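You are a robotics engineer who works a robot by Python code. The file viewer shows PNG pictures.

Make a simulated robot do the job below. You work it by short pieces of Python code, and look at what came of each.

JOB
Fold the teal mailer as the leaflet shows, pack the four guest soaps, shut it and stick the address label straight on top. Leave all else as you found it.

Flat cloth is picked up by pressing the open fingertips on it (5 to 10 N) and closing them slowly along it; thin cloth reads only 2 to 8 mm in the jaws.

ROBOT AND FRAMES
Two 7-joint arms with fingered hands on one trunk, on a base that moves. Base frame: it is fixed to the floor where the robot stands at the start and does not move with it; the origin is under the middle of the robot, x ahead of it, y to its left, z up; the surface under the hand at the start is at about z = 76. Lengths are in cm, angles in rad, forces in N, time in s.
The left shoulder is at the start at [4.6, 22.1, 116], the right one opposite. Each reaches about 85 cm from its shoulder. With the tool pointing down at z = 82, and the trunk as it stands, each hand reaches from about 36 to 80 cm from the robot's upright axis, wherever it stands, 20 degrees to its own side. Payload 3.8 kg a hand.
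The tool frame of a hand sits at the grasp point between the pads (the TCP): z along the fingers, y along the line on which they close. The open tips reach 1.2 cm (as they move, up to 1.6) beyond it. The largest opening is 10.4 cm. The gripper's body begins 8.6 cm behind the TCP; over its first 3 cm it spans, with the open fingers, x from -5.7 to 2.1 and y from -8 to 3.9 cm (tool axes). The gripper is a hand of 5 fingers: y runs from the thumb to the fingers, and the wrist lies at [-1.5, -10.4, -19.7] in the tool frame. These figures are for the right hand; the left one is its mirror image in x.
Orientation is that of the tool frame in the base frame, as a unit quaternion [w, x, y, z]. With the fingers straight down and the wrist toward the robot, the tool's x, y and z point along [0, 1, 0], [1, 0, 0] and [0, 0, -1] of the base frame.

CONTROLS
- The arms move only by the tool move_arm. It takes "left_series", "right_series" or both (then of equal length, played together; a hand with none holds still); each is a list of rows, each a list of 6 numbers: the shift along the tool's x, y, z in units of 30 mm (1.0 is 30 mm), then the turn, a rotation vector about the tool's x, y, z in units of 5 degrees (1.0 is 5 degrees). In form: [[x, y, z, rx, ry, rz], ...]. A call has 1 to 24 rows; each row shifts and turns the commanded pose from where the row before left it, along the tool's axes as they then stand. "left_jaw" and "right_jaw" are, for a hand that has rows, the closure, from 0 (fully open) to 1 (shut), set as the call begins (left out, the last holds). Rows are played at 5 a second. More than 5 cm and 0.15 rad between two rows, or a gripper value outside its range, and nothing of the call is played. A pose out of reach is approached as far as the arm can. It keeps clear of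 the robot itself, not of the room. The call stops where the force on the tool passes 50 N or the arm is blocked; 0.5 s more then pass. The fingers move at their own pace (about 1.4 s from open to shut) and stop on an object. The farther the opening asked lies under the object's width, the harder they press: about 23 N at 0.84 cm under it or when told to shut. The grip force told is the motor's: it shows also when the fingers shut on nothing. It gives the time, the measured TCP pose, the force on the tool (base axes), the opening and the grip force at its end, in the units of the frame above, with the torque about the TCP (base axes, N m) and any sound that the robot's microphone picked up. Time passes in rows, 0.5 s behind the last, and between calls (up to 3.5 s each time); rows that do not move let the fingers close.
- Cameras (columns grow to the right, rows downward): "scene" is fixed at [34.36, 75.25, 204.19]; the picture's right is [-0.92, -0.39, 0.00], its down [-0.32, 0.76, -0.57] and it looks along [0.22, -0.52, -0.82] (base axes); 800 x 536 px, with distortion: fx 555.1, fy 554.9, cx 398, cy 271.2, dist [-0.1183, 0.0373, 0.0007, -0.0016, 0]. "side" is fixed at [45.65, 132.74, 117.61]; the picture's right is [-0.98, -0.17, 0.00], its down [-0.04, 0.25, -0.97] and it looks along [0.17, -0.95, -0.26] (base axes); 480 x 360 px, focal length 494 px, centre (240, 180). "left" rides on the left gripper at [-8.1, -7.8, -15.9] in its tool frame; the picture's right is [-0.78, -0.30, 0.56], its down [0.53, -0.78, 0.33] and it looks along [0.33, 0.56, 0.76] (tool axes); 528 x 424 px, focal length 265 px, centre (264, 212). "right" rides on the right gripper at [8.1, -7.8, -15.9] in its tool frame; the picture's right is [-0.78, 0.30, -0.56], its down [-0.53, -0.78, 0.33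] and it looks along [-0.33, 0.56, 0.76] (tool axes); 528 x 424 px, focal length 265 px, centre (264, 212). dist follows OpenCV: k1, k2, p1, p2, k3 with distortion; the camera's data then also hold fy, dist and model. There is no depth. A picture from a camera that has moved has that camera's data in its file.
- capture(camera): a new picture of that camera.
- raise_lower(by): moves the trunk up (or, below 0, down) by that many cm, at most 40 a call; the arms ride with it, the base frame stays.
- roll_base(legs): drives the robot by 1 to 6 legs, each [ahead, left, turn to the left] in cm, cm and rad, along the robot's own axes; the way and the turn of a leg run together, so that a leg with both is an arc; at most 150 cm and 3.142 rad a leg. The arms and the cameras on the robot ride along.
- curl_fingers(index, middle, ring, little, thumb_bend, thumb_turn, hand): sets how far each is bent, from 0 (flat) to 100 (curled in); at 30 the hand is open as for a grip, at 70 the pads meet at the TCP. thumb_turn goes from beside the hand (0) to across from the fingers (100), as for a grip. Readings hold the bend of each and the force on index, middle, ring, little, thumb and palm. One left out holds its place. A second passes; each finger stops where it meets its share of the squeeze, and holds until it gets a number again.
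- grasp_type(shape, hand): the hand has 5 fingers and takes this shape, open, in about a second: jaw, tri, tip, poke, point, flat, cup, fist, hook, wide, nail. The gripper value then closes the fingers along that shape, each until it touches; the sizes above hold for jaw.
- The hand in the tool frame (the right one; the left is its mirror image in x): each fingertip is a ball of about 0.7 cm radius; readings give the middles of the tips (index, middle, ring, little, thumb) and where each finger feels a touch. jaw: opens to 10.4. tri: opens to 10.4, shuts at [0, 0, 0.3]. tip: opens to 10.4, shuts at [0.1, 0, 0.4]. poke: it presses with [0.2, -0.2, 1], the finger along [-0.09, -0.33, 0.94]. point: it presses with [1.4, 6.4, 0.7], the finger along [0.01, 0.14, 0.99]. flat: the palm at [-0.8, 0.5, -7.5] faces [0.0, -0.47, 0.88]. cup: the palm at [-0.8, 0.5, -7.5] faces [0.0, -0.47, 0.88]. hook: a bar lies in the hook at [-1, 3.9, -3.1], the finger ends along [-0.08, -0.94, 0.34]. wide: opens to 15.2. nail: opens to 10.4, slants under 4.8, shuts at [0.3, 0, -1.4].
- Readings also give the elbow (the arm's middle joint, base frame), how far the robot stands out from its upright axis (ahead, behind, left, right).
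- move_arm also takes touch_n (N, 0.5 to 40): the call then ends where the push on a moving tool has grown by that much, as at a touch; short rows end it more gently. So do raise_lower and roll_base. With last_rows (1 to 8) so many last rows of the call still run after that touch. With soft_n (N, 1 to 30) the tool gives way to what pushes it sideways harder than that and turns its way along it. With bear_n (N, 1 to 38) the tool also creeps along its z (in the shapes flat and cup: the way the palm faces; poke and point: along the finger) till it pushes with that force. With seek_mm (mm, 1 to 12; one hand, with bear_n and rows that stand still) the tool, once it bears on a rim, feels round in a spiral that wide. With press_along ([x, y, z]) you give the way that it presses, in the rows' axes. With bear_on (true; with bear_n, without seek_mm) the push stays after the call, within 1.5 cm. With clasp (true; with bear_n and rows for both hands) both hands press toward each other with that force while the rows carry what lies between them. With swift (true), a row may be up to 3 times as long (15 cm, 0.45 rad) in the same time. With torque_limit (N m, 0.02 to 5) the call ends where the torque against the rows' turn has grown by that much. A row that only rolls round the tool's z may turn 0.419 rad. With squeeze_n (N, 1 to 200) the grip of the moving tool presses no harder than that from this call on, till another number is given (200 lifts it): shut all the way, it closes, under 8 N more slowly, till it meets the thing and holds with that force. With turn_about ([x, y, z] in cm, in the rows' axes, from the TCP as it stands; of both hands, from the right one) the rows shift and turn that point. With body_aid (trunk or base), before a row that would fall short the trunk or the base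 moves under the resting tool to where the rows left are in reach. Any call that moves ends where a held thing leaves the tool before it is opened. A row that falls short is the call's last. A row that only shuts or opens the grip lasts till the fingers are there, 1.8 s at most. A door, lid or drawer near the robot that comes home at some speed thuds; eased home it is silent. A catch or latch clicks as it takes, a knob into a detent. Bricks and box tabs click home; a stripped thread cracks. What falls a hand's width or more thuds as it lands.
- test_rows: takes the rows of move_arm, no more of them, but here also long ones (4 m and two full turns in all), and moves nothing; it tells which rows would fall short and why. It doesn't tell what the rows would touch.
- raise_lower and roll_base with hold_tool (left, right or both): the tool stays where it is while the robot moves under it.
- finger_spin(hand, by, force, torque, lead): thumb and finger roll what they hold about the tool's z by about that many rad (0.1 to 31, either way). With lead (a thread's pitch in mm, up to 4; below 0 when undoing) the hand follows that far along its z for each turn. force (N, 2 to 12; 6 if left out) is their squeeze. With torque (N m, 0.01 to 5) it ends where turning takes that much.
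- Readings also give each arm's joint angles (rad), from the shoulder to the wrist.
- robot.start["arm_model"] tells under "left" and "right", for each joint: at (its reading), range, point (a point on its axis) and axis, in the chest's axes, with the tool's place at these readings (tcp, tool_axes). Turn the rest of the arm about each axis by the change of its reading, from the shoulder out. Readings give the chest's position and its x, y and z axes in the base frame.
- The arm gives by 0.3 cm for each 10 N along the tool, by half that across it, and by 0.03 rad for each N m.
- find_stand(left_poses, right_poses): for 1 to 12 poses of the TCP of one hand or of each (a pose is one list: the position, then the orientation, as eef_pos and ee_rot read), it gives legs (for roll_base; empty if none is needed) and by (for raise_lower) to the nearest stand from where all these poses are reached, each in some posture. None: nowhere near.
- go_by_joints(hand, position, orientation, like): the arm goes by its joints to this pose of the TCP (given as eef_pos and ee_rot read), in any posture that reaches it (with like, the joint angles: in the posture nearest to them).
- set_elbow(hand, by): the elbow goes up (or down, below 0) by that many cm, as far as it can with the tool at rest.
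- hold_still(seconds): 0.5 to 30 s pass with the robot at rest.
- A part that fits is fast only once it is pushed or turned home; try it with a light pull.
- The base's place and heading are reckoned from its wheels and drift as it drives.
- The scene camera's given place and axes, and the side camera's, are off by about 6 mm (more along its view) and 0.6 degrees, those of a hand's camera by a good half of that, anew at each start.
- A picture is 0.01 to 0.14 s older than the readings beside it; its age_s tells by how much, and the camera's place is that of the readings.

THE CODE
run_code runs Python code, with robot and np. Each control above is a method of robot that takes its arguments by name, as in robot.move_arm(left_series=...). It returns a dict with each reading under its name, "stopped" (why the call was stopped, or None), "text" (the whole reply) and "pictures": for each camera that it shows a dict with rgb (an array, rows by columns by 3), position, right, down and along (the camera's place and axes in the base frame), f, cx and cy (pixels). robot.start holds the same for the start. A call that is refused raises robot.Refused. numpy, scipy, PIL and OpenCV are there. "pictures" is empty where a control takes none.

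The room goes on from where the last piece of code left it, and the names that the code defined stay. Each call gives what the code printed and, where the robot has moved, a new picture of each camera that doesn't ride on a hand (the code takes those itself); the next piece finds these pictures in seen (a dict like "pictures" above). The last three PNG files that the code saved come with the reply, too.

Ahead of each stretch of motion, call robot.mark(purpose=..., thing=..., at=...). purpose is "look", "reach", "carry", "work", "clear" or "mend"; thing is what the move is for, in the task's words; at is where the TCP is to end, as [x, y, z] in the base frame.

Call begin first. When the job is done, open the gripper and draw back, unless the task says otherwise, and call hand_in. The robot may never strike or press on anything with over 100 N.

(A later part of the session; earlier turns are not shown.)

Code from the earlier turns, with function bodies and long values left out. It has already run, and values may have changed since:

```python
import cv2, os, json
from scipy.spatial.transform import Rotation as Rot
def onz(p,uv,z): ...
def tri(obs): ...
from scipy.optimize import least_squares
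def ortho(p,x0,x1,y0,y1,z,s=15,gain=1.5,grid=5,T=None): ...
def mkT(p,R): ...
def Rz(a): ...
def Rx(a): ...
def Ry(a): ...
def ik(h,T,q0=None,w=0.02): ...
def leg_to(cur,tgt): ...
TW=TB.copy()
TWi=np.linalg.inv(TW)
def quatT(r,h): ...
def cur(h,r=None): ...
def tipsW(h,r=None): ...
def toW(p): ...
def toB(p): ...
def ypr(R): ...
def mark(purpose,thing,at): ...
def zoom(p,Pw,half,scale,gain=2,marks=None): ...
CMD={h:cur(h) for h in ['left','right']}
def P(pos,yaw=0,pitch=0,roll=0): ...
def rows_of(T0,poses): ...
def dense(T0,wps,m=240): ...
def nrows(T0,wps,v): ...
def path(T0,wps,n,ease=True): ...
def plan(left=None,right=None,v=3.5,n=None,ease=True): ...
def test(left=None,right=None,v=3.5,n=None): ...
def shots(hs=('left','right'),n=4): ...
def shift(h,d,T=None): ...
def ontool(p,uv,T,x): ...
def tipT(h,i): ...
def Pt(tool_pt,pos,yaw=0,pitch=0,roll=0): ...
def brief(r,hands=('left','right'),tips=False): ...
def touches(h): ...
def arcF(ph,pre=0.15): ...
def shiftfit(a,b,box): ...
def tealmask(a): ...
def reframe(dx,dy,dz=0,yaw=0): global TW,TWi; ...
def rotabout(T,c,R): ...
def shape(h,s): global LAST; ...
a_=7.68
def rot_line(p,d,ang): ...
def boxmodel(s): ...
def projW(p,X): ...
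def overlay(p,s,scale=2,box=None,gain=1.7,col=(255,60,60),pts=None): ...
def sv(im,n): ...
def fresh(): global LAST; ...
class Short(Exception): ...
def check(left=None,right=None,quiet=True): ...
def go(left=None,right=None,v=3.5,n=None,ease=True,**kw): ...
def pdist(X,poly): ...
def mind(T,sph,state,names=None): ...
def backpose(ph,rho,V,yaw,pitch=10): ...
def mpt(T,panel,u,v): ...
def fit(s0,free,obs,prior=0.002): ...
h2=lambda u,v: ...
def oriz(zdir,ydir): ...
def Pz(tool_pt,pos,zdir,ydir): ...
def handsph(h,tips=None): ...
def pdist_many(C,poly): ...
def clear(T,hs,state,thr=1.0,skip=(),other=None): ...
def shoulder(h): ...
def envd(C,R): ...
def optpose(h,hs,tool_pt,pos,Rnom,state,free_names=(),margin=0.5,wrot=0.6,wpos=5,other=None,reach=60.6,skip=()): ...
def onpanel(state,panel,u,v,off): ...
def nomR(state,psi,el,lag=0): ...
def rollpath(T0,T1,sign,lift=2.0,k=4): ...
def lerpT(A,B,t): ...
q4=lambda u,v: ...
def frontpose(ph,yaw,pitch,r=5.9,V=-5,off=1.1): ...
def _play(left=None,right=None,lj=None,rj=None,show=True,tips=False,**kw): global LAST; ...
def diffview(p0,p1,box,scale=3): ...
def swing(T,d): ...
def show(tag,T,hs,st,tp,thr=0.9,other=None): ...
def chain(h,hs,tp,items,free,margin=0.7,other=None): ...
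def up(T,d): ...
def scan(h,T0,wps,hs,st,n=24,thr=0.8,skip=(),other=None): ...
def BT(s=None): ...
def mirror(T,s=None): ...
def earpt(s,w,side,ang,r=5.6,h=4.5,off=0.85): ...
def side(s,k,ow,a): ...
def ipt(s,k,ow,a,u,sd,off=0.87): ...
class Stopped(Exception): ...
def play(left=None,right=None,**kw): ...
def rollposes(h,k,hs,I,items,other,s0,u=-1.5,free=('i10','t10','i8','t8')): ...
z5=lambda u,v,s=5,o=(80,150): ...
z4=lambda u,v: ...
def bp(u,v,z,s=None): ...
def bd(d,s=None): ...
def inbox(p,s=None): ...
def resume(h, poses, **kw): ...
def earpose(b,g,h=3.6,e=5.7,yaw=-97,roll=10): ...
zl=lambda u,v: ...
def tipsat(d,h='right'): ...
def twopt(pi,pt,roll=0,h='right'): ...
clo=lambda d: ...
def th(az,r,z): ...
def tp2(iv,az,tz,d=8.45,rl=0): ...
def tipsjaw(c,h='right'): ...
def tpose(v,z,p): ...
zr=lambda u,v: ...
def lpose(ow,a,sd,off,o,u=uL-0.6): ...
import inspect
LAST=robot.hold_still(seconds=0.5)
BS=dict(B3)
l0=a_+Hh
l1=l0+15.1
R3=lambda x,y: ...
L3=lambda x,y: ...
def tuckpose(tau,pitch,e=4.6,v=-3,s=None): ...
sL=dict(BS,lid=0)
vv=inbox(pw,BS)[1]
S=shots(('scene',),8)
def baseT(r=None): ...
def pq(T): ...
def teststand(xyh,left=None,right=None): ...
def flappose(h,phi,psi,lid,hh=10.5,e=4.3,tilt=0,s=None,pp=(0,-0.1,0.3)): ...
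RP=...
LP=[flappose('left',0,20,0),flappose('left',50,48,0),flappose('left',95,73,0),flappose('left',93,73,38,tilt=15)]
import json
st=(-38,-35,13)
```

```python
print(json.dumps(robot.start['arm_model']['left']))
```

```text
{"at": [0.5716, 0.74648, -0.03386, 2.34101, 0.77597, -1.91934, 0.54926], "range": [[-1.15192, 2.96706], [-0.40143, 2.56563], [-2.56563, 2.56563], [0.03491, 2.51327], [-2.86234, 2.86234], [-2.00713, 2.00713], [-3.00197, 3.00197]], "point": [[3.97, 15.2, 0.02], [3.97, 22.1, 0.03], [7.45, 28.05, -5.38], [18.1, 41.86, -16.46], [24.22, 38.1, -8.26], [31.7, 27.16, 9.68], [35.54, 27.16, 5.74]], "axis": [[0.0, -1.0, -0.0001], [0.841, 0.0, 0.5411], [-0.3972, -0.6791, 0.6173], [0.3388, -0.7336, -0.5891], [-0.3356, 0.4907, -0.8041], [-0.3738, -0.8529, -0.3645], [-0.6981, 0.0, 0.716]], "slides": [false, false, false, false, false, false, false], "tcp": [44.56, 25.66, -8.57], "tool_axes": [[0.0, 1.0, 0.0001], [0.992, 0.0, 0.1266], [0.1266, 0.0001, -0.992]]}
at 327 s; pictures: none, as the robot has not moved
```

```python
def chestT(r=None):
    r=r or LAST; return TWi@mkT(r['chest position'],np.array(r['chest axes']).T)
def ikW(h,T,st=None,dz=0,q0=None):
    C=chestT()
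    if st is not None:
        B0=baseT(); B1=mkT([st[0],st[1],B0[2,3]+dz],Rz(st[2])); C=B1@np.linalg.inv(B0)@C
    q,e,m,pts=ik(h,np.linalg.inv(C)@T,q0)
    d=np.linalg.norm(pts[5]-pts[1])
    return q,e,m,d,pts[3],(C@np.r_[pts[3],1])[:3]
for st in ((-38,-35,13),(-40,-30,13),(-40,-30,22)):
    print(st)
    for h,L in (('right',RP),('left',LP)):
        for i,T in enumerate(L):
            q,e,m,d,ec,ew=ikW(h,T,st); print(' ',h[0],i,q.round(2),'err %.3f marg %.2f d %.1f'%(e,m,d),'elbC',ec.round(0),'elbW',ew.round(0))
```

```text
(-38, -35, 13)
  r 0 [ 0.33  0.79 -0.19  1.6   0.94 -1.04 -0.23] err 0.000 marg 0.91 d 47.4 elbC [ 14. -42. -19.] elbW [-18. -74.  20.]
  r 1 [ 0.87  0.62 -0.23  0.79  1.13 -1.13 -1.19] err 0.000 marg 0.76 d 59.5 elbC [ 24. -39. -13.] elbW [ -8. -68.  24.]
  r 2 [ 0.66  0.47 -0.26  1.27  0.36 -1.1   0.3 ] err 0.000 marg 0.87 d 53.5 elbC [ 22. -35. -19.] elbW [-11. -64.  19.]
  r 3 [ 0.18  0.7   0.05  1.67  0.54 -1.12  0.27] err 0.000 marg 0.84 d 46.1 elbC [ 11. -41. -21.] elbW [-21. -73.  18.]
  r 4 [ 1.12 -0.14 -1.38  1.05  0.34 -1.26  1.24] err 0.000 marg 0.26 d 56.7 elbC [ 30. -15. -12.] elbW [ -7. -43.  25.]
  r 5 [ 0.99  0.11 -1.23  1.35  0.26 -1.32  1.14] err 0.000 marg 0.51 d 52.2 elbC [ 29. -22. -15.] elbW [ -7. -51.  22.]
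  r 6 [ 1.11 -0.02 -1.22  0.99  1.35 -1.03 -0.81] err 0.000 marg 0.38 d 57.4 elbC [ 31. -19. -12.] elbW [ -6. -47.  25.]
  r 7 [ 1.02  0.23 -1.11  1.24  1.34 -1.12 -0.84] err 0.000 marg 0.63 d 53.9 elbC [ 29. -26. -14.] elbW [ -6. -54.  23.]
  r 8 [ 0.16  0.08 -0.29  1.81  0.21 -0.26  1.46] err 0.000 marg 0.48 d 43.1 elbC [ 12. -24. -28.] elbW [-25. -56.  11.]
  r 9 [ 0.29 -0.06 -0.77  1.64 -1.38 -1.12  2.88] err 0.000 marg 0.12 d 46.6 elbC [ 14. -18. -27.] elbW [-24. -50.  12.]
  r 10 [ 0.08 -0.08 -0.77  1.84 -1.25 -1.19  2.61] err 0.000 marg 0.32 d 42.4 elbC [  8. -18. -29.] elbW [-29. -51.  11.]
  l 0 [ 0.32  0.23  0.34  1.49  1.57 -0.92  0.24] err 0.000 marg 0.63 d 49.6 elbC [ 16.  30. -26.] elbW [-33.  -3.  13.]
  l 1 [-0.04  0.21  0.12  1.96  0.6  -0.26  1.21] err 0.000 marg 0.55 d 39.5 elbC [  6.  28. -29.] elbW [-42.  -7.  12.]
  l 2 [-0.07 -0.13 -0.07  2.02 -1.16 -0.46  2.53] err 0.001 marg 0.27 d 38.1 elbC [  5.  18. -29.] elbW [-41. -17.  11.]
  l 3 [-0.25 -0.02 -0.15  2.22 -0.86 -0.72  2.25] err 0.000 marg 0.30 d 33.1 elbC [ -1.  21. -29.] elbW [-47. -15.  12.]
(-40, -30, 13)
  r 0 [ 0.37  0.81 -0.14  1.45  1.05 -1.04 -0.4 ] err 0.000 marg 0.97 d 50.3 elbC [ 14. -43. -18.] elbW [-19. -69.  21.]
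  r 1 [ 1.29  0.55 -0.24  0.06  1.12 -1.07 -1.61] err 0.019 marg 0.03 d 62.2 elbC [ 28. -38.  -7.] elbW [ -6. -61.  31.]
  r 2 [ 0.71  0.48 -0.17  1.13  0.41 -1.05  0.14] err 0.000 marg 0.88 d 55.6 elbC [ 23. -35. -18.] elbW [-12. -60.  20.]
  r 3 [ 0.25  0.73  0.1   1.51  0.64 -1.07  0.12] err 0.000 marg 0.94 d 49.3 elbC [ 12. -42. -20.] elbW [-22. -69.  19.]
  r 4 [ 1.07  0.03 -1.3   1.23  0.31 -1.28  1.18] err 0.000 marg 0.43 d 54.1 elbC [ 30. -20. -13.] elbW [ -8. -43.  24.]
  r 5 [ 0.89  0.22 -1.08  1.46  0.22 -1.31  1.01] err 0.000 marg 0.62 d 50.2 elbC [ 27. -26. -17.] elbW [-10. -50.  20.]
  r 6 [ 1.07  0.12 -1.15  1.12  1.34 -1.09 -0.85] err 0.000 marg 0.52 d 55.7 elbC [ 30. -23. -13.] elbW [ -7. -46.  24.]
  r 7 [ 0.99  0.34 -1.06  1.3   1.38 -1.16 -0.92] err 0.000 marg 0.74 d 53.0 elbC [ 28. -29. -14.] elbW [ -8. -53.  23.]
  r 8 [ 0.17  0.19 -0.22  1.81  0.54 -0.25  1.25] err 0.000 marg 0.59 d 43.1 elbC [ 12. -27. -28.] elbW [-26. -54.  12.]
  r 9 [ 0.25  0.04 -0.69  1.75  1.84  1.05 -0.29] err 0.000 marg 0.44 d 44.4 elbC [ 13. -21. -28.] elbW [-26. -49.  12.]
  r 10 [ 0.   -0.04 -0.63  1.95 -1.19 -1.07  2.54] err 0.000 marg 0.36 d 39.8 elbC [  6. -19. -29.] elbW [-33. -48.  11.]
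  l 0 [ 0.3   0.23  0.2   1.55  1.55 -0.77  0.29] err 0.000 marg 0.63 d 48.4 elbC [ 15.  29. -26.] elbW [-35.   1.  13.]
  l 1 [-0.01  0.11  0.02  1.96  0.26 -0.26  1.43] err 0.000 marg 0.51 d 39.5 elbC [  7.  25. -29.] elbW [-43.  -5.  11.]
  l 2 [-0.   -0.04 -0.27  1.95 -1.29 -0.67  2.7 ] err 0.000 marg 0.30 d 39.8 elbC [  7.  20. -29.] elbW [-41. -10.  11.]
  l 3 [-0.18 -0.01 -0.31  2.15 -1.02 -0.84  2.38] err 0.000 marg 0.37 d 34.9 elbC [  1.  21. -29.] elbW [-47. -10.  12.]
(-40, -30, 22)
  r 0 [ 0.03  0.84  0.22  1.58  1.07 -1.04 -0.4 ] err 0.000 marg 0.94 d 48.0 elbC [  7. -44. -19.] elbW [-19. -69.  21.]
  r 1 [ 0.79  0.81 -0.05  0.66  1.23 -1.16 -1.35] err 0.001 marg 0.63 d 60.6 elbC [ 20. -43. -12.] elbW [ -7. -63.  26.]
  r 2 [ 0.48  0.56  0.11  1.31  0.4  -1.11  0.12] err 0.000 marg 0.90 d 52.9 elbC [ 18. -38. -21.] elbW [-12. -59.  18.]
  r 3 [-0.01  0.66  0.46  1.61  0.63 -1.11  0.05] err 0.000 marg 0.89 d 47.2 elbC [  7. -41. -22.] elbW [-22. -67.  18.]
  r 4 [ 0.91  0.18 -1.09  1.41  0.18 -1.38  1.15] err 0.000 marg 0.59 d 51.1 elbC [ 28. -25. -17.] elbW [ -7. -44.  21.]
  r 5 [ 0.68  0.31 -0.82  1.62  0.1  -1.39  0.93] err 0.000 marg 0.62 d 47.1 elbC [ 23. -29. -21.] elbW [-10. -49.  17.]
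  r 6 [ 0.96  0.34 -1.04  1.33  1.27 -1.1  -0.74] err 0.000 marg 0.74 d 52.5 elbC [ 28. -29. -15.] elbW [ -5. -48.  22.]
  r 7 [ 0.87  0.55 -0.94  1.48  1.35 -1.14 -0.83] err 0.000 marg 0.86 d 49.8 elbC [ 25. -35. -16.] elbW [ -6. -54.  22.]
  r 8 [ 0.02  0.2  -0.03  1.93  0.54 -0.26  1.24] err 0.000 marg 0.58 d 40.3 elbC [  8. -28. -29.] elbW [-26. -54.  11.]
  r 9 [ 0.13  0.09 -0.54  1.87  1.81  1.06 -0.3 ] err 0.000 marg 0.49 d 41.6 elbC [ 10. -23. -29.] elbW [-25. -49.  11.]
  r 10 [-0.09 -0.01 -0.51  2.06 -1.22 -1.09  2.55] err 0.000 marg 0.39 d 37.2 elbC [  4. -20. -29.] elbW [-32. -49.  11.]
  l 0 [ 0.45  0.19 -0.01  1.4   1.58 -0.74  0.24] err 0.000 marg 0.60 d 51.3 elbC [ 19.  28. -24.] elbW [-35.   2.  14.]
  l 1 [ 0.13  0.1  -0.15  1.84  0.24 -0.26  1.44] err 0.000 marg 0.50 d 42.3 elbC [ 11.  25. -28.] elbW [-43.  -4.  11.]
  l 2 [ 0.1  -0.06 -0.41  1.83 -1.28 -0.66  2.7 ] err 0.001 marg 0.30 d 42.7 elbC [ 10.  19. -29.] elbW [-42. -10.  11.]
  l 3 [-0.07 -0.02 -0.44  2.04 -0.99 -0.83  2.35] err 0.000 marg 0.38 d 37.6 elbC [  5.  20. -29.] elbW [-47. -11.  11.]
at 327 s; pictures: none, as the robot has not moved
```

```python
def flappose(h,phi,psi,lid,hh=10.5,e=4.3,dip=25,s=None,pp=(0,-0.1,0.3)):
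    k=1 if h=='left' else -1; n='L' if k>0 else 'R'; s=dict(s or BS); s['du'+n]=phi; s['lid']=lid
    p=onpanel(s,'du'+n,l0+hh,k*(10.75+e),0); c,si=np.cos(np.radians(psi)),np.sin(np.radians(psi))
    z=np.array([si,-k*c,0])*np.cos(np.radians(dip))+np.array([0,0,-1])*np.sin(np.radians(dip))
    return Pz(pp,p,bd(z,s),bd([c,k*si,0],s))
ST=(-39,-31,20)
for dip in (20,35):
  for h in ('left','right'):
    q=None
    for phi,psi,lid in ((0,18,0),(28,36,0),(50,50,0),(72,62,0),(95,72,0),(94,72,20),(93,72,38)):
        if h=='right' and phi==0: continue
        T=flappose(h,phi,psi,lid,dip=dip); q,e,m,d,ec,ew=ikW(h,T,ST,q0=q)
        print(dip,h[0],phi,lid,q.round(2),'e %.3f m %.2f d %.0f'%(e,m,d),ec.round(0),'wr',inbox((T@[1.5 if h=='left' else -1.5,-10.4,-19.7,1])[:3],BS).round(1))
```

```text
20 l 0 0 [ 0.47  0.39 -0.08  1.57  1.24 -0.84  0.55] e 0.000 m 0.79 d 48 [ 19.  33. -23.] wr [-6.8 30.2 23.2]
20 l 28 0 [ 0.26  0.37 -0.12  1.89  0.61 -0.68  1.17] e 0.000 m 0.63 d 41 [ 14.  32. -26.] wr [-12.8  24.1  23.4]
20 l 50 0 [ 0.17  0.22 -0.17  2.03  0.03 -0.75  1.56] e 0.000 m 0.48 d 38 [ 12.  28. -28.] wr [-15.8  18.   23.5]
20 l 72 0 [ 0.14  0.11 -0.28  2.07 -0.44 -0.86  1.86] e 0.000 m 0.45 d 37 [ 11.  24. -28.] wr [-17.   12.   23.5]
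20 l 95 0 [ 0.17  0.04 -0.41  2.02 -0.76 -1.02  2.1 ] e 0.000 m 0.44 d 38 [ 12.  22. -28.] wr [-16.9   6.5  23.5]
20 l 94 20 [ 0.04  0.07 -0.43  2.1  -0.82 -0.99  2.14] e 0.000 m 0.41 d 36 [  8.  23. -29.] wr [-20.4   6.6  21.7]
20 l 93 38 [-0.08  0.06 -0.42  2.12 -0.9  -0.91  2.2 ] e 0.000 m 0.39 d 36 [  4.  23. -29.] wr [-22.8   6.7  19.1]
20 r 28 0 [ 0.13  0.26 -0.14  2.07  0.14 -0.73  1.49] e 0.000 m 0.45 d 37 [ 11. -29. -28.] wr [-12.8 -24.1  23.4]
20 r 50 0 [ 0.08  0.12 -0.27  2.13 -0.4  -0.85  1.83] e 0.000 m 0.39 d 35 [  9. -25. -29.] wr [-15.8 -18.   23.5]
20 r 72 0 [ 0.11  0.04 -0.42  2.09 -0.79 -1.03  2.1 ] e 0.000 m 0.43 d 37 [ 10. -22. -29.] wr [-17.  -12.   23.5]
20 r 95 0 [ 0.19 -0.03 -0.54  1.97 -1.03 -1.23  2.28] e 0.000 m 0.37 d 39 [ 12. -20. -28.] wr [-16.9  -6.5  23.5]
20 r 94 20 [ 0.07  0.   -0.59  2.04 -1.09 -1.23  2.33] e 0.000 m 0.40 d 38 [  9. -21. -29.] wr [-20.4  -6.6  21.7]
20 r 93 38 [-0.03  0.02 -0.6   2.05 -1.17 -1.19  2.41] e 0.000 m 0.42 d 37 [  6. -21. -29.] wr [-22.8  -6.7  19.1]
35 l 0 0 [ 0.56  0.5  -0.21  1.64  1.   -0.94  0.74] e 0.000 m 0.87 d 47 [ 20.  35. -20.] wr [-6.2 28.3 28. ]
35 l 28 0 [ 0.39  0.45 -0.21  1.92  0.46 -0.96  1.26] e 0.000 m 0.59 d 40 [ 17.  34. -23.] wr [-11.6  22.4  28.2]
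35 l 50 0 [ 0.32  0.3  -0.25  2.05  0.02 -1.1   1.53] e 0.003 m 0.47 d 37 [ 16.  30. -26.] wr [-14.2  16.7  28.3]
35 l 72 0 [ 0.3   0.15 -0.34  2.07 -0.33 -1.23  1.7 ] e 0.001 m 0.44 d 37 [ 15.  25. -27.] wr [-15.2  11.1  28.3]
35 l 95 0 [ 0.33  0.04 -0.44  2.02 -0.6  -1.35  1.86] e 0.000 m 0.44 d 38 [ 16.  22. -27.] wr [-14.9   5.9  28.3]
35 l 94 20 [ 0.2   0.08 -0.46  2.12 -0.64 -1.33  1.89] e 0.000 m 0.40 d 36 [ 12.  23. -28.] wr [-18.4   6.   26.5]
35 l 93 38 [ 0.08  0.09 -0.47  2.15 -0.7  -1.26  1.93] e 0.000 m 0.36 d 35 [  9.  23. -29.] wr [-20.8   6.1  23.9]
35 r 28 0 [ 0.27  0.31 -0.22  2.09  0.1  -1.08  1.45] e 0.000 m 0.43 d 36 [ 14. -30. -26.] wr [-11.6 -22.4  28.2]
35 r 50 0 [ 0.25  0.16 -0.33  2.13 -0.31 -1.23  1.67] e 0.000 m 0.38 d 35 [ 14. -26. -27.] wr [-14.2 -16.7  28.3]
35 r 72 0 [ 0.27  0.04 -0.45  2.08 -0.64 -1.36  1.85] e 0.000 m 0.43 d 37 [ 14. -22. -27.] wr [-15.2 -11.1  28.3]
35 r 95 0 [ 0.32 -0.07 -0.53  1.97 -0.86 -1.49  1.99] e 0.000 m 0.33 d 39 [ 16. -19. -27.] wr [-14.9  -5.9  28.3]
35 r 94 20 [ 0.2  -0.05 -0.58  2.05 -0.92 -1.48  2.03] e 0.000 m 0.35 d 37 [ 12. -19. -28.] wr [-18.4  -6.   26.5]
35 r 93 38 [ 0.09 -0.03 -0.6   2.08 -0.98 -1.43  2.08] e 0.000 m 0.37 d 37 [  9. -20. -29.] wr [-20.8  -6.1  23.9]
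at 327 s; pictures: none, as the robot has not moved
```

```python
def back(T,d): 
    T=T.copy(); T[:3,3]-=T[:3,2]*d; return T
BS['lid']=0.5; BS['tuck']=52
CMD['right']=cur('right')
TL=cur('left'); CMD['left']=TL.copy(); CMD['left'][:3,3]+=[0.05,-0.11,-0.53]
R1=tuckpose(85,86,4.9,vv,sL)[0]; R2=back(tuckpose(62,76,5.2,vv,sL)[0],1.5); R3_=back(tuckpose(58,68,5.2,vv,sL)[0],7); R3_[2,3]-=1.0
R4=P([1,-33,20],5,8)
for T in (R1,R2,R3_): print(T[:3,3].round(1),clear(T,handsph('right',tipsat(6)),BS,0.8,other=(TL,handsph('left'))))
LH=back(flappose('left',0,18,0,dip=30),6.5); print(LH[:3,3].round(1),ypr(LH[:3,:3]))
L0=up(TL,0.05); L1=up(TL,6.5); L2=lerpT(up(TL,10),LH,0.12); L2[:3,3]=TL[:3,3]+[-0.3,0.8,10]
scan('left',L0,[L1,L2,LH],handsph('left',tipsjaw(0.55,'left')),BS,30,0.6)
print('--'); scan('right',R3_,[R4],handsph('right',tipsat(6)),BS,16,1.0,other=(L1,handsph('left')))
print(check(right=path(CMD['right'],[R1,R2,R3_,R4],22)),check(left=path(CMD['left'],[L0,L1,L2,LH],22)))
```

```text
[ 14.2 -14.4  23.6] {'tuck': 'i10 -0.8'}
[ 13.3 -14.7  26. ] {}
[  8.6 -15.8  27.6] {}
[11.3  9.4 21.4] [ 3.23000000e+01 -3.18055468e-15 -6.00000000e+01]
0 [6.5 0.3 3.2] {'feL': 'i10 0.5', 'beL': 'm10 0.5', 'iwL': 'm10 -0.0'}
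1 [8.3 2.  4.4] {'back': 'l5 0.4', 'lid': 'l0 0.3', 'beL': 'm10 -0.7', 'duL': 'palm 0.4', 'owL': 'm10 -0.5', 'iwL': 'l10 -0.7'}
2 [9.9 3.6 5.8] {'back': 'l8 -0.4', 'lid': 'l0 -0.7', 'beL': 'i8 -0.8', 'duL': 'palm -1.4', 'owL': 'i8 -0.8', 'spL': 'i5 -0.3', 'iwL': 'i7 -0.8'}
3 [11.1  4.9  7.8] {'back': 'r8 -0.0', 'lid': 'r2 -0.8', 'beL': 'm8 -0.1', 'duL': 'palm -1.4', 'owL': 'm8 -0.3', 'spL': 'm7 -0.4', 'iwL': 'm7 -0.3'}
4 [10.3  4.3  9.5] {'lid': 'r5 -0.7', 'duL': 'palm -1.2', 'owL': 'm8 0.5', 'spL': 'm8 0.5'}
5 [ 8.4  2.7 10.4] {'lid': 'l2 -0.1', 'duL': 'l0 -0.2'}
--
True True
at 327 s; pictures: scene, side
```

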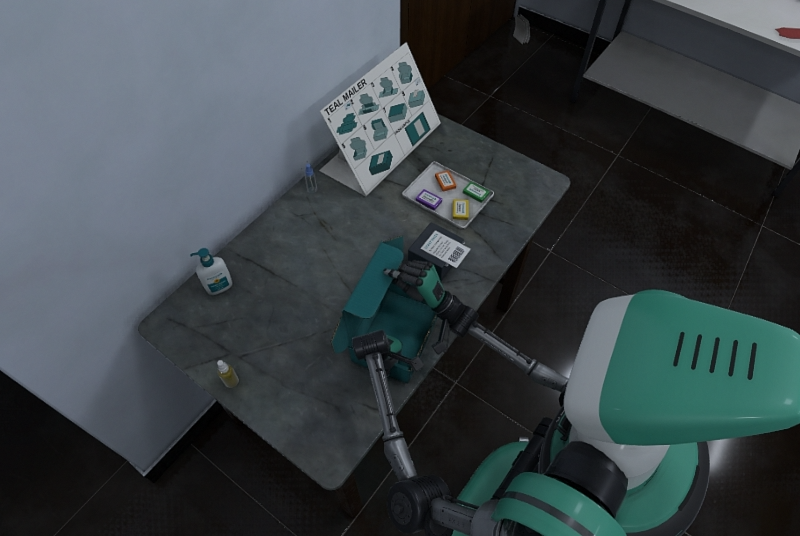

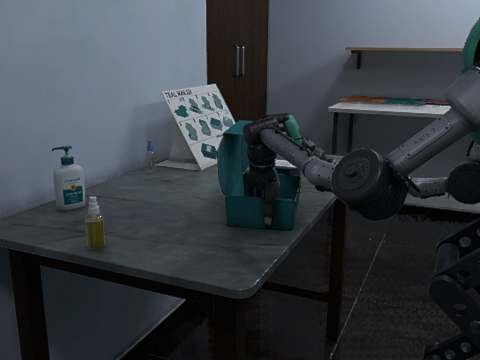

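```python
def upz(T,d):
    T=T.copy(); T[2,3]+=d; return T
L0=upz(TL,0.05); L1=upz(TL,6.5); L2=lerpT(TL,LH,0.12); L2[:3,3]=TL[:3,3]+[-0.3,0.8,10]
L3_=lerpT(TL,LH,0.55); L3_[:3,3]=[5.5,5,18]
scan('left',L0,[L1,L2,L3_,LH],handsph('left',tipsjaw(0.55,'left')),BS,30,0.8)
print('--'); scan('right',R3_,[R4],handsph('right',tipsat(6)),BS,16,1.0,other=(L1,handsph('left')))
print(check(left=path(CMD['left'],[L0,L1,L2,L3_,LH],22)))
```

```text
--
True
at 327 s; pictures: scene, side
```

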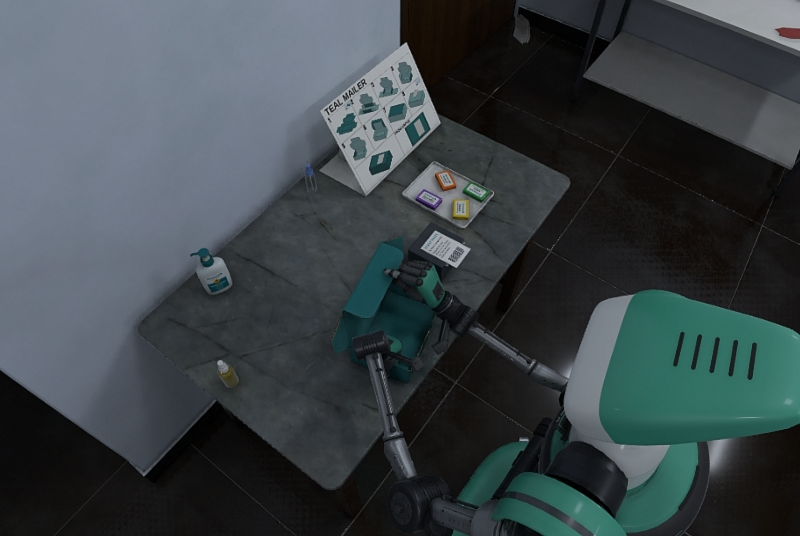

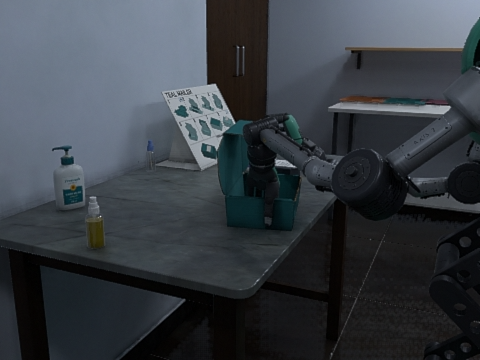

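```python
mark('clear','tuck flap of the teal mailer',R3_[:3,3])
r=go(right=[R1,R2,R3_],n=7,rj=0.55)
mark('clear','teal mailer',LH[:3,3])
PL=[L0,L0]+path(L0,[L1,L2,L3_,LH],19)
PR=path(CMD['right'],[R4],21)
r=play(left=PL,right=PR,lj=0.55)
```

```text
(right off plan by 0.44)
t 329.0 stopped: 
  right W [  8.87 -15.71  27.27] ypr [14.1 67.2  0.1] F [-0.4  0.8 -0.2] gap 4.76 tip ff [0.1, 0.0, 0.0, 0.0, 0.0, 0.0] elb [-40. -34.  12.]
t 334.2 stopped: 
  left W [11.13  9.28 21.3 ] ypr [ 32.5  -0.1 -59.2] F [ 0.2 -0.1 -0.2] gap 4.76 jaw ff [0.0, 0.0, 0.0, 0.0, 0.0, 0.1] elb [-35.  24.  13.]
  right W [  0.82 -32.99  19.93] ypr [ 4.9  8.  -0.1] F [0.2 0.6 0.2] gap 4.76 tip ff [0.1, 0.0, 0.0, 0.0, 0.0, 0.1] elb [-38. -50.  24.]
at 334 s; pictures: scene, side
```

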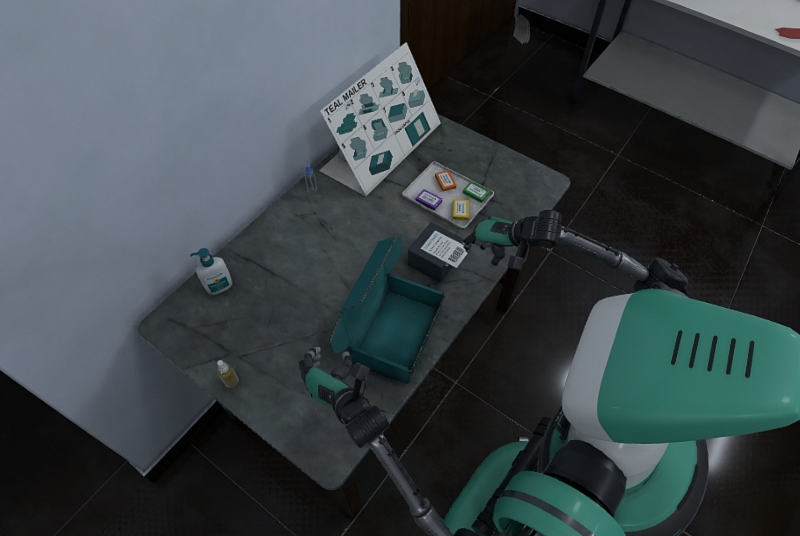

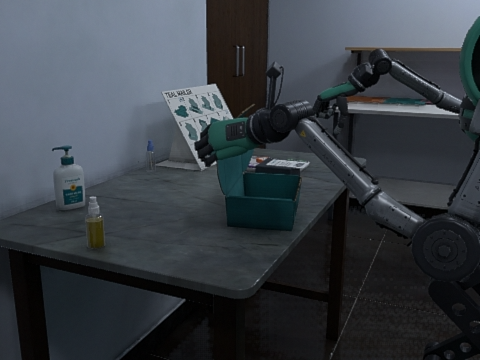

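```python
S0=shots(('left','right','scene','side'),6); LAST0=LAST
sv(overlay(S0['left'],BS,2,gain=1.6),'a.png'); sv(overlay(S0['right'],BS,2,gain=1.4),'b.png'); sv(overlay(S0['side'],BS,5,(190,60,350,250),gain=2.0),'c.png')
```

```text
at 334 s; pictures: a.png, b.png, c.png
```

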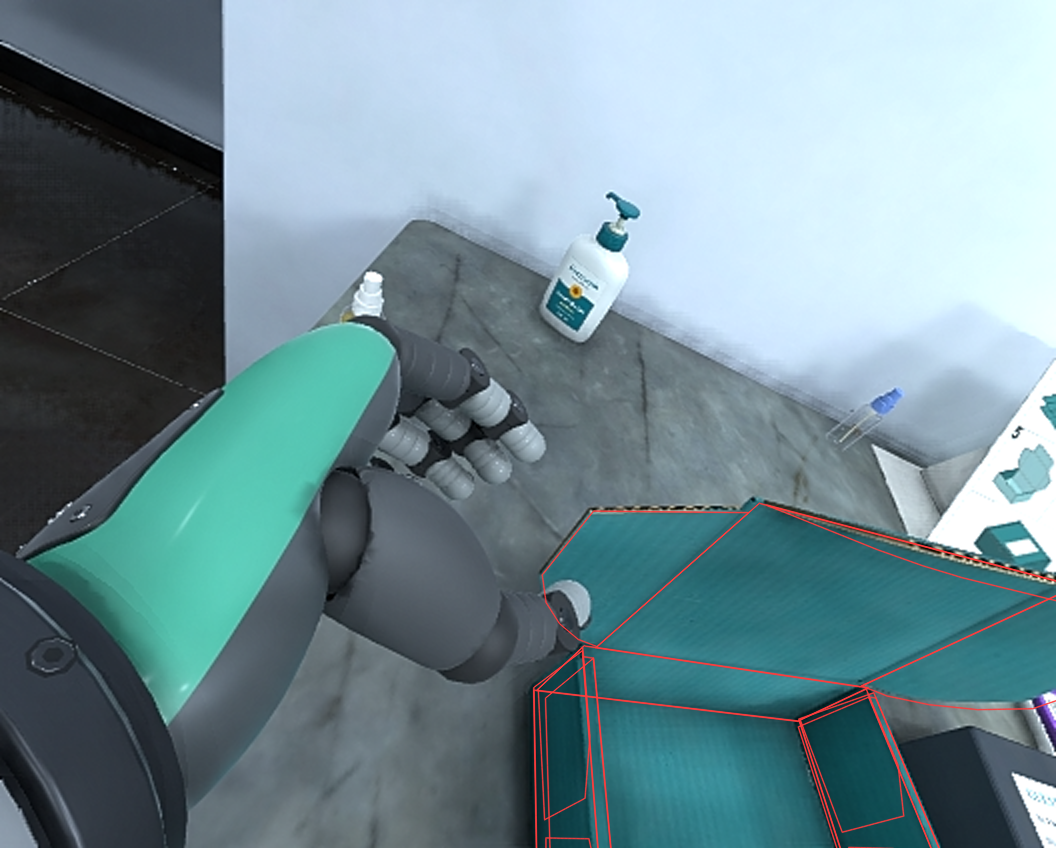

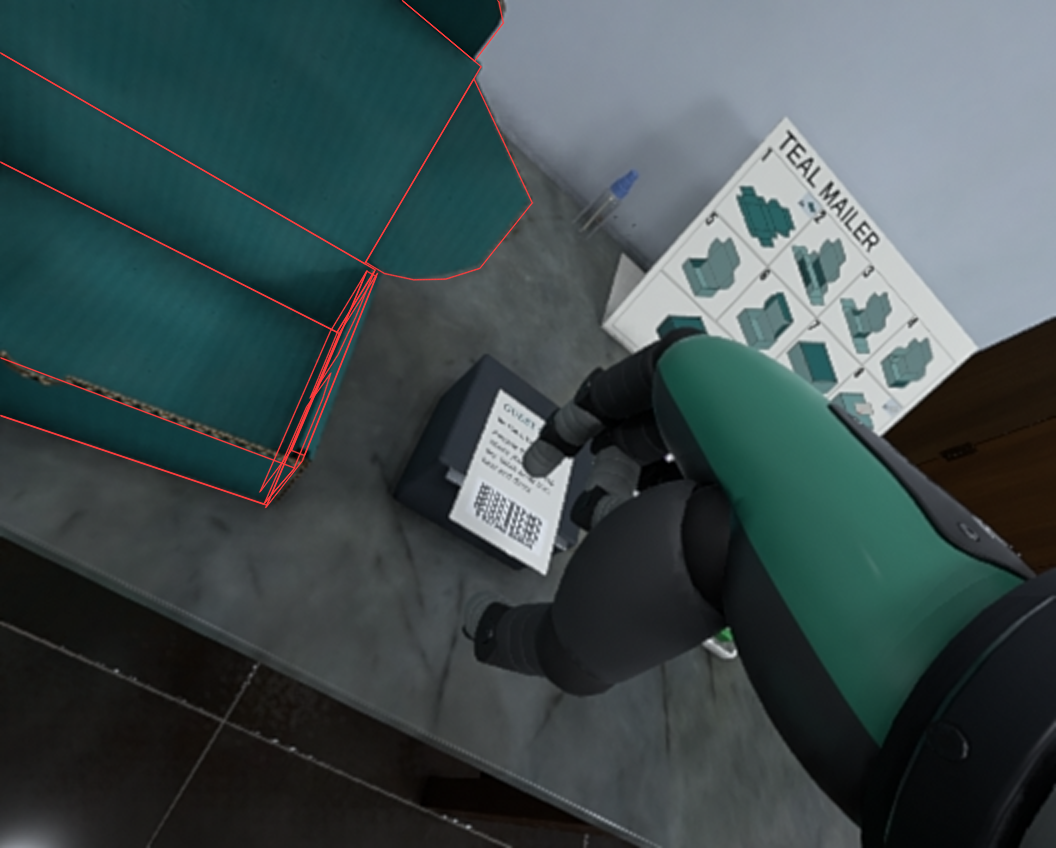

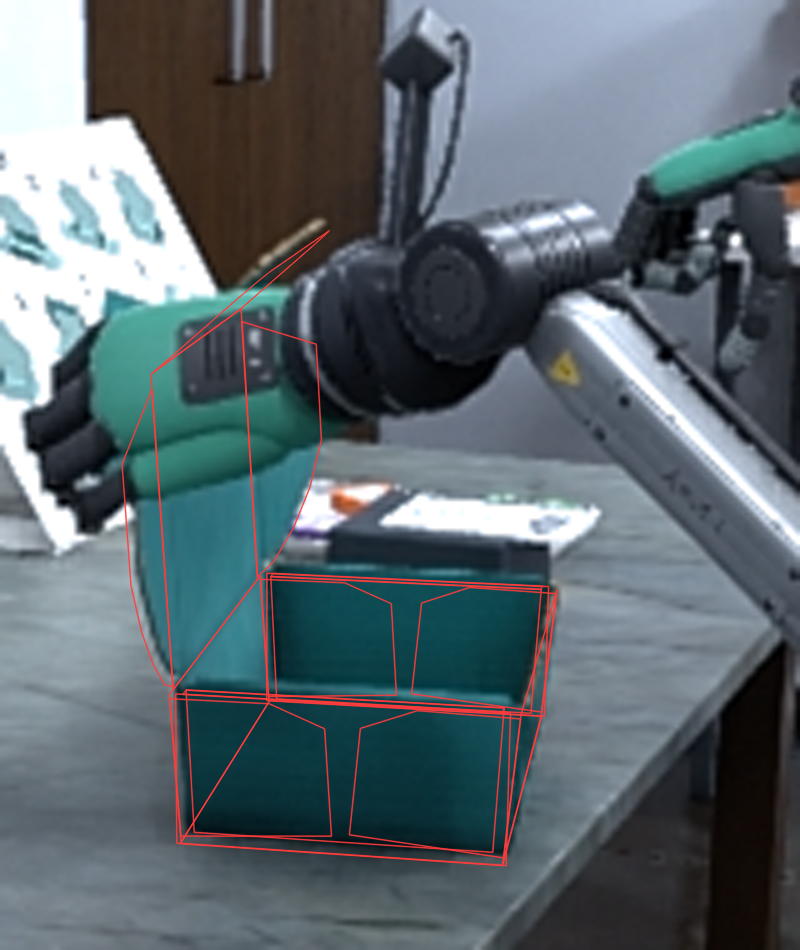

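```python
B0=baseT(); h0=np.degrees(np.arctan2(B0[1,0],B0[0,0])); th=np.radians(ST[2]-h0)
d=B0[:2,:2].T@(np.array(ST[:2])-B0[:2,3])
Vm=np.array([[np.sin(th),-(1-np.cos(th))],[1-np.cos(th),np.sin(th)]])/th
al=np.linalg.solve(Vm,d); print(al,th)
mark('reach','guest soaps',[15,-43,20])
LAST=robot.roll_base(legs=[[float(al[0]),float(al[1]),float(th)]],hold_tool='left'); brief(LAST)
print(baseT().round(2), LAST['robot x, y, heading'])
for h in CMD: CMD[h]=cur(h)
S=shots(('left','right','scene'),6)
sv(overlay(S['left'],BS,2,gain=1.6),'a.png'); sv(overlay(S['right'],BS,2,gain=1.4),'b.png')
```

```text
[  2.42938291 -27.76355153] 0.3269031394697306
t 340.5 stopped: 
  left W [11.    8.28 21.31] ypr [ 33.1  -0.2 -59.3] F [ 0.2 -1.1  0.2] gap 4.76 jaw ff [0.1, 0.0, 0.0, 0.1, 0.0, 0.1] elb [-36.   7.  17.]
  right W [ 15.06 -43.76  20.  ] ypr [23.6  8.  -0.2] F [0.1 0.9 0.3] gap 4.76 tip ff [0.0, 0.0, 0.1, 0.0, 0.0, 0.1] elb [-16. -72.  24.]
[[  0.94  -0.34   0.   -39.54]
 [  0.34   0.94   0.   -31.92]
 [  0.     0.     1.   -76.  ]
 [  0.     0.     0.     1.  ]] [7.82, 6.38, 0.081]
at 341 s; pictures: scene, side, a.png, b.png
```

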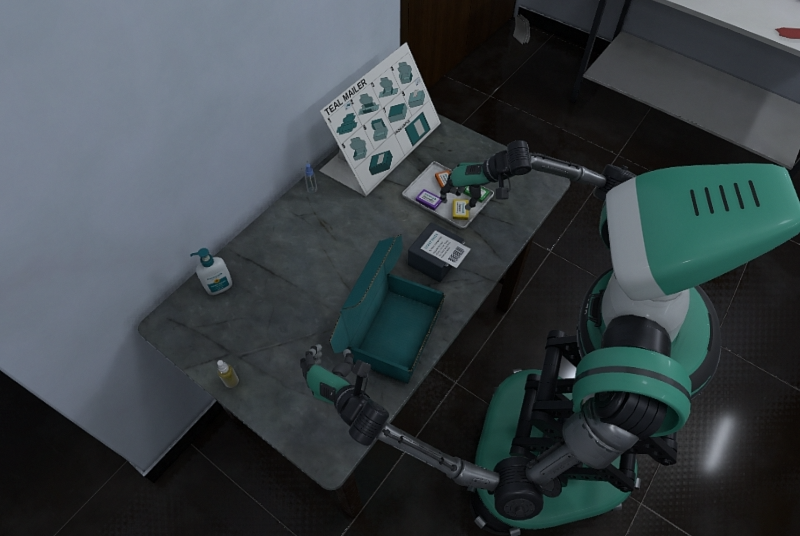

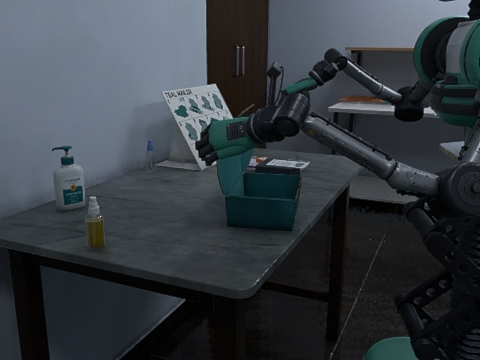

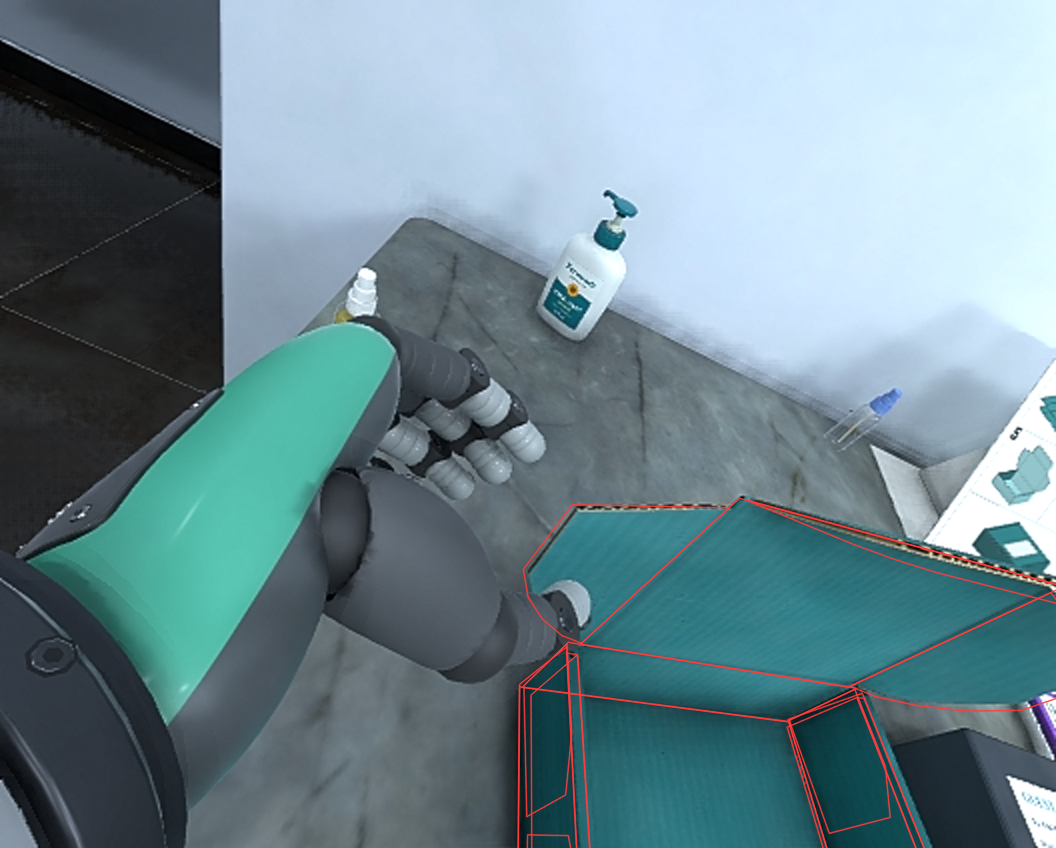

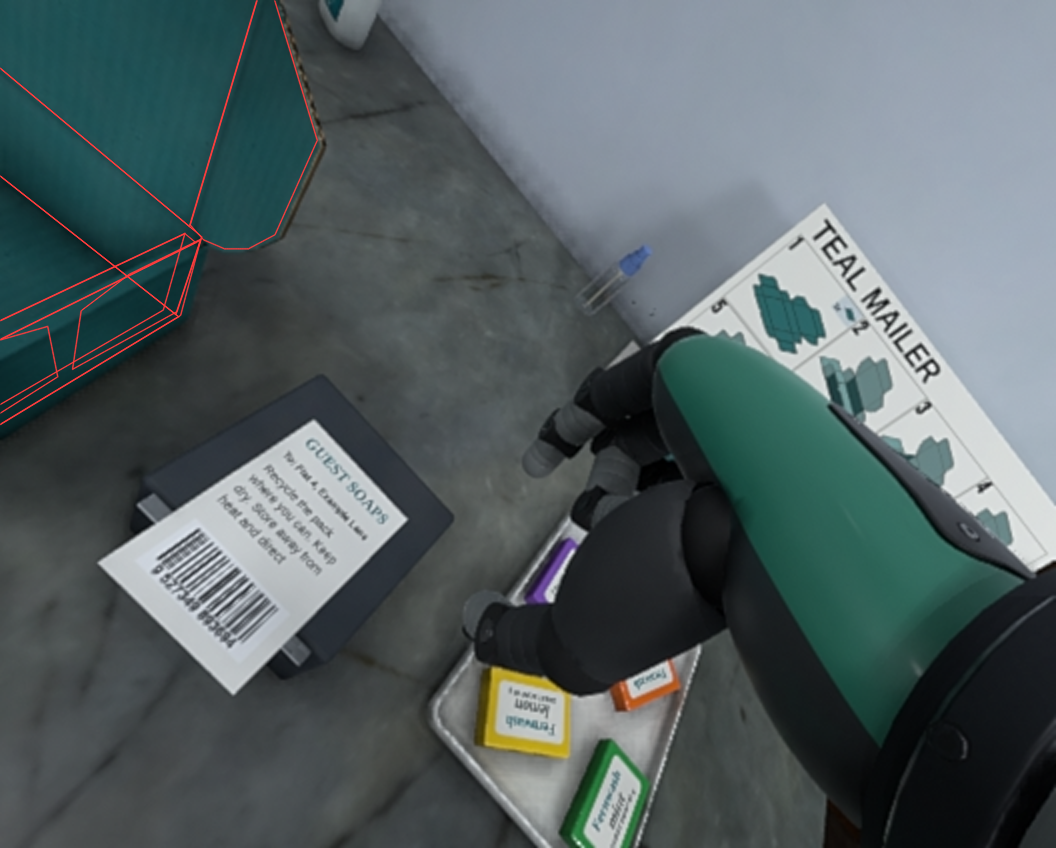

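```python
S1=S
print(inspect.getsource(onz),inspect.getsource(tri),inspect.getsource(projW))
g=lambda p:cv2.cvtColor(np.clip(p['rgb'],0,255).astype(np.uint8),cv2.COLOR_RGB2GRAY)
Tm=boxmodel(BS)[1]
X=[mpt(Tm,'lid',l1,10.75),mpt(Tm,'duL',l0+12.2,17.2),mpt(Tm,'lid',l0,-10.75),mpt(Tm,'floor',a_,-10.9),mpt(Tm,'owL',7.85,11.75)]
uv0=[projW(S0['left'],x) for x in X]
for px,z in (((425/2,220/2),0),((582/2,340/2),0),((642/2,372/2),0),((975/2,728/2),7),((1012/2,773/2),7),((873/2,447/2),0),((457/2,275/2),0)):
    X.append(toW(onz(S0['left'],px,z+76))); uv0.append(np.array(px))
uv0=np.array(uv0,np.float32); uv1,stt,er=cv2.calcOpticalFlowPyrLK(g(S0['left']),g(S1['left']),(uv0-0.5).reshape(-1,1,2),None,winSize=(21,21),maxLevel=2); uv1=uv1.reshape(-1,2)+0.5
X=np.array(X); print(np.c_[X.round(1),(uv1-uv0).round(1),er.round(1)])
def res(x):
    D=mkT([x[0],x[1],x[3]],Rz(x[2])); return (projW(S1['left'],X@D[:3,:3].T+D[:3,3])-uv1).ravel()
o=least_squares(res,np.zeros(4),loss='soft_l1',f_scale=0.5); print(o.x.round(2),o.fun.reshape(-1,2).round(1).tolist()); DR=o.x
```

```text
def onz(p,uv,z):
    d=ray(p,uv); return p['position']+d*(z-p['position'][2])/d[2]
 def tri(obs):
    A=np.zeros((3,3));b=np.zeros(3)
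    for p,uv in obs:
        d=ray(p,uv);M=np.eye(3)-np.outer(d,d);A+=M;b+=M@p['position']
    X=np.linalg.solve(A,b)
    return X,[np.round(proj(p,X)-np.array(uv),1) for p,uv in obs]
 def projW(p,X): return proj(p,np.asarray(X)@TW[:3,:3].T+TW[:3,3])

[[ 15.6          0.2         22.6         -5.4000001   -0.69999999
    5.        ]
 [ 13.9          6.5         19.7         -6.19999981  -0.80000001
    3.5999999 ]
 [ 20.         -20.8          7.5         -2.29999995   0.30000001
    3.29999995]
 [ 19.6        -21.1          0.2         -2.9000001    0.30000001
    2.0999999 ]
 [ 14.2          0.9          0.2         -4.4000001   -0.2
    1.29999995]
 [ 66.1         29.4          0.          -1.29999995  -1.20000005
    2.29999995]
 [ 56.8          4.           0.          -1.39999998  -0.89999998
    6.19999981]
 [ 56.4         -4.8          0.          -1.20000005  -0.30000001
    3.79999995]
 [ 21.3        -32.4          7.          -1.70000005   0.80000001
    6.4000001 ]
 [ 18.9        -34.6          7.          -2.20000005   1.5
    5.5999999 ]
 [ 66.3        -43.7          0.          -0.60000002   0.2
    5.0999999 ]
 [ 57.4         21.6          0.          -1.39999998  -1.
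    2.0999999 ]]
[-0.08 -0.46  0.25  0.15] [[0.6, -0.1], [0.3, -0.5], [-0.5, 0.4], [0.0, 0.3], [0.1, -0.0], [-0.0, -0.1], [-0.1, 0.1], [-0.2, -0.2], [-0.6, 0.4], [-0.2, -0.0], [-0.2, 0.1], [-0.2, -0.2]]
at 341 s; pictures: none, as the robot has not moved
```

```python
TW_old=TW.copy()
reframe(-0.08,-0.46,0,0.25); TW1=TW.copy()
sv(ortho(S1['right'],13,40,-72,-47,2.1,s=35,gain=1.4,T=TW),'a.png')
sv(overlay(S1['right'],None,5,(200,250,370,424),gain=1.5),'b.png')
sv(overlay(S1['right'],BS,2,gain=1.4),'c.png')
```

```text
at 341 s; pictures: a.png, b.png, c.png
```

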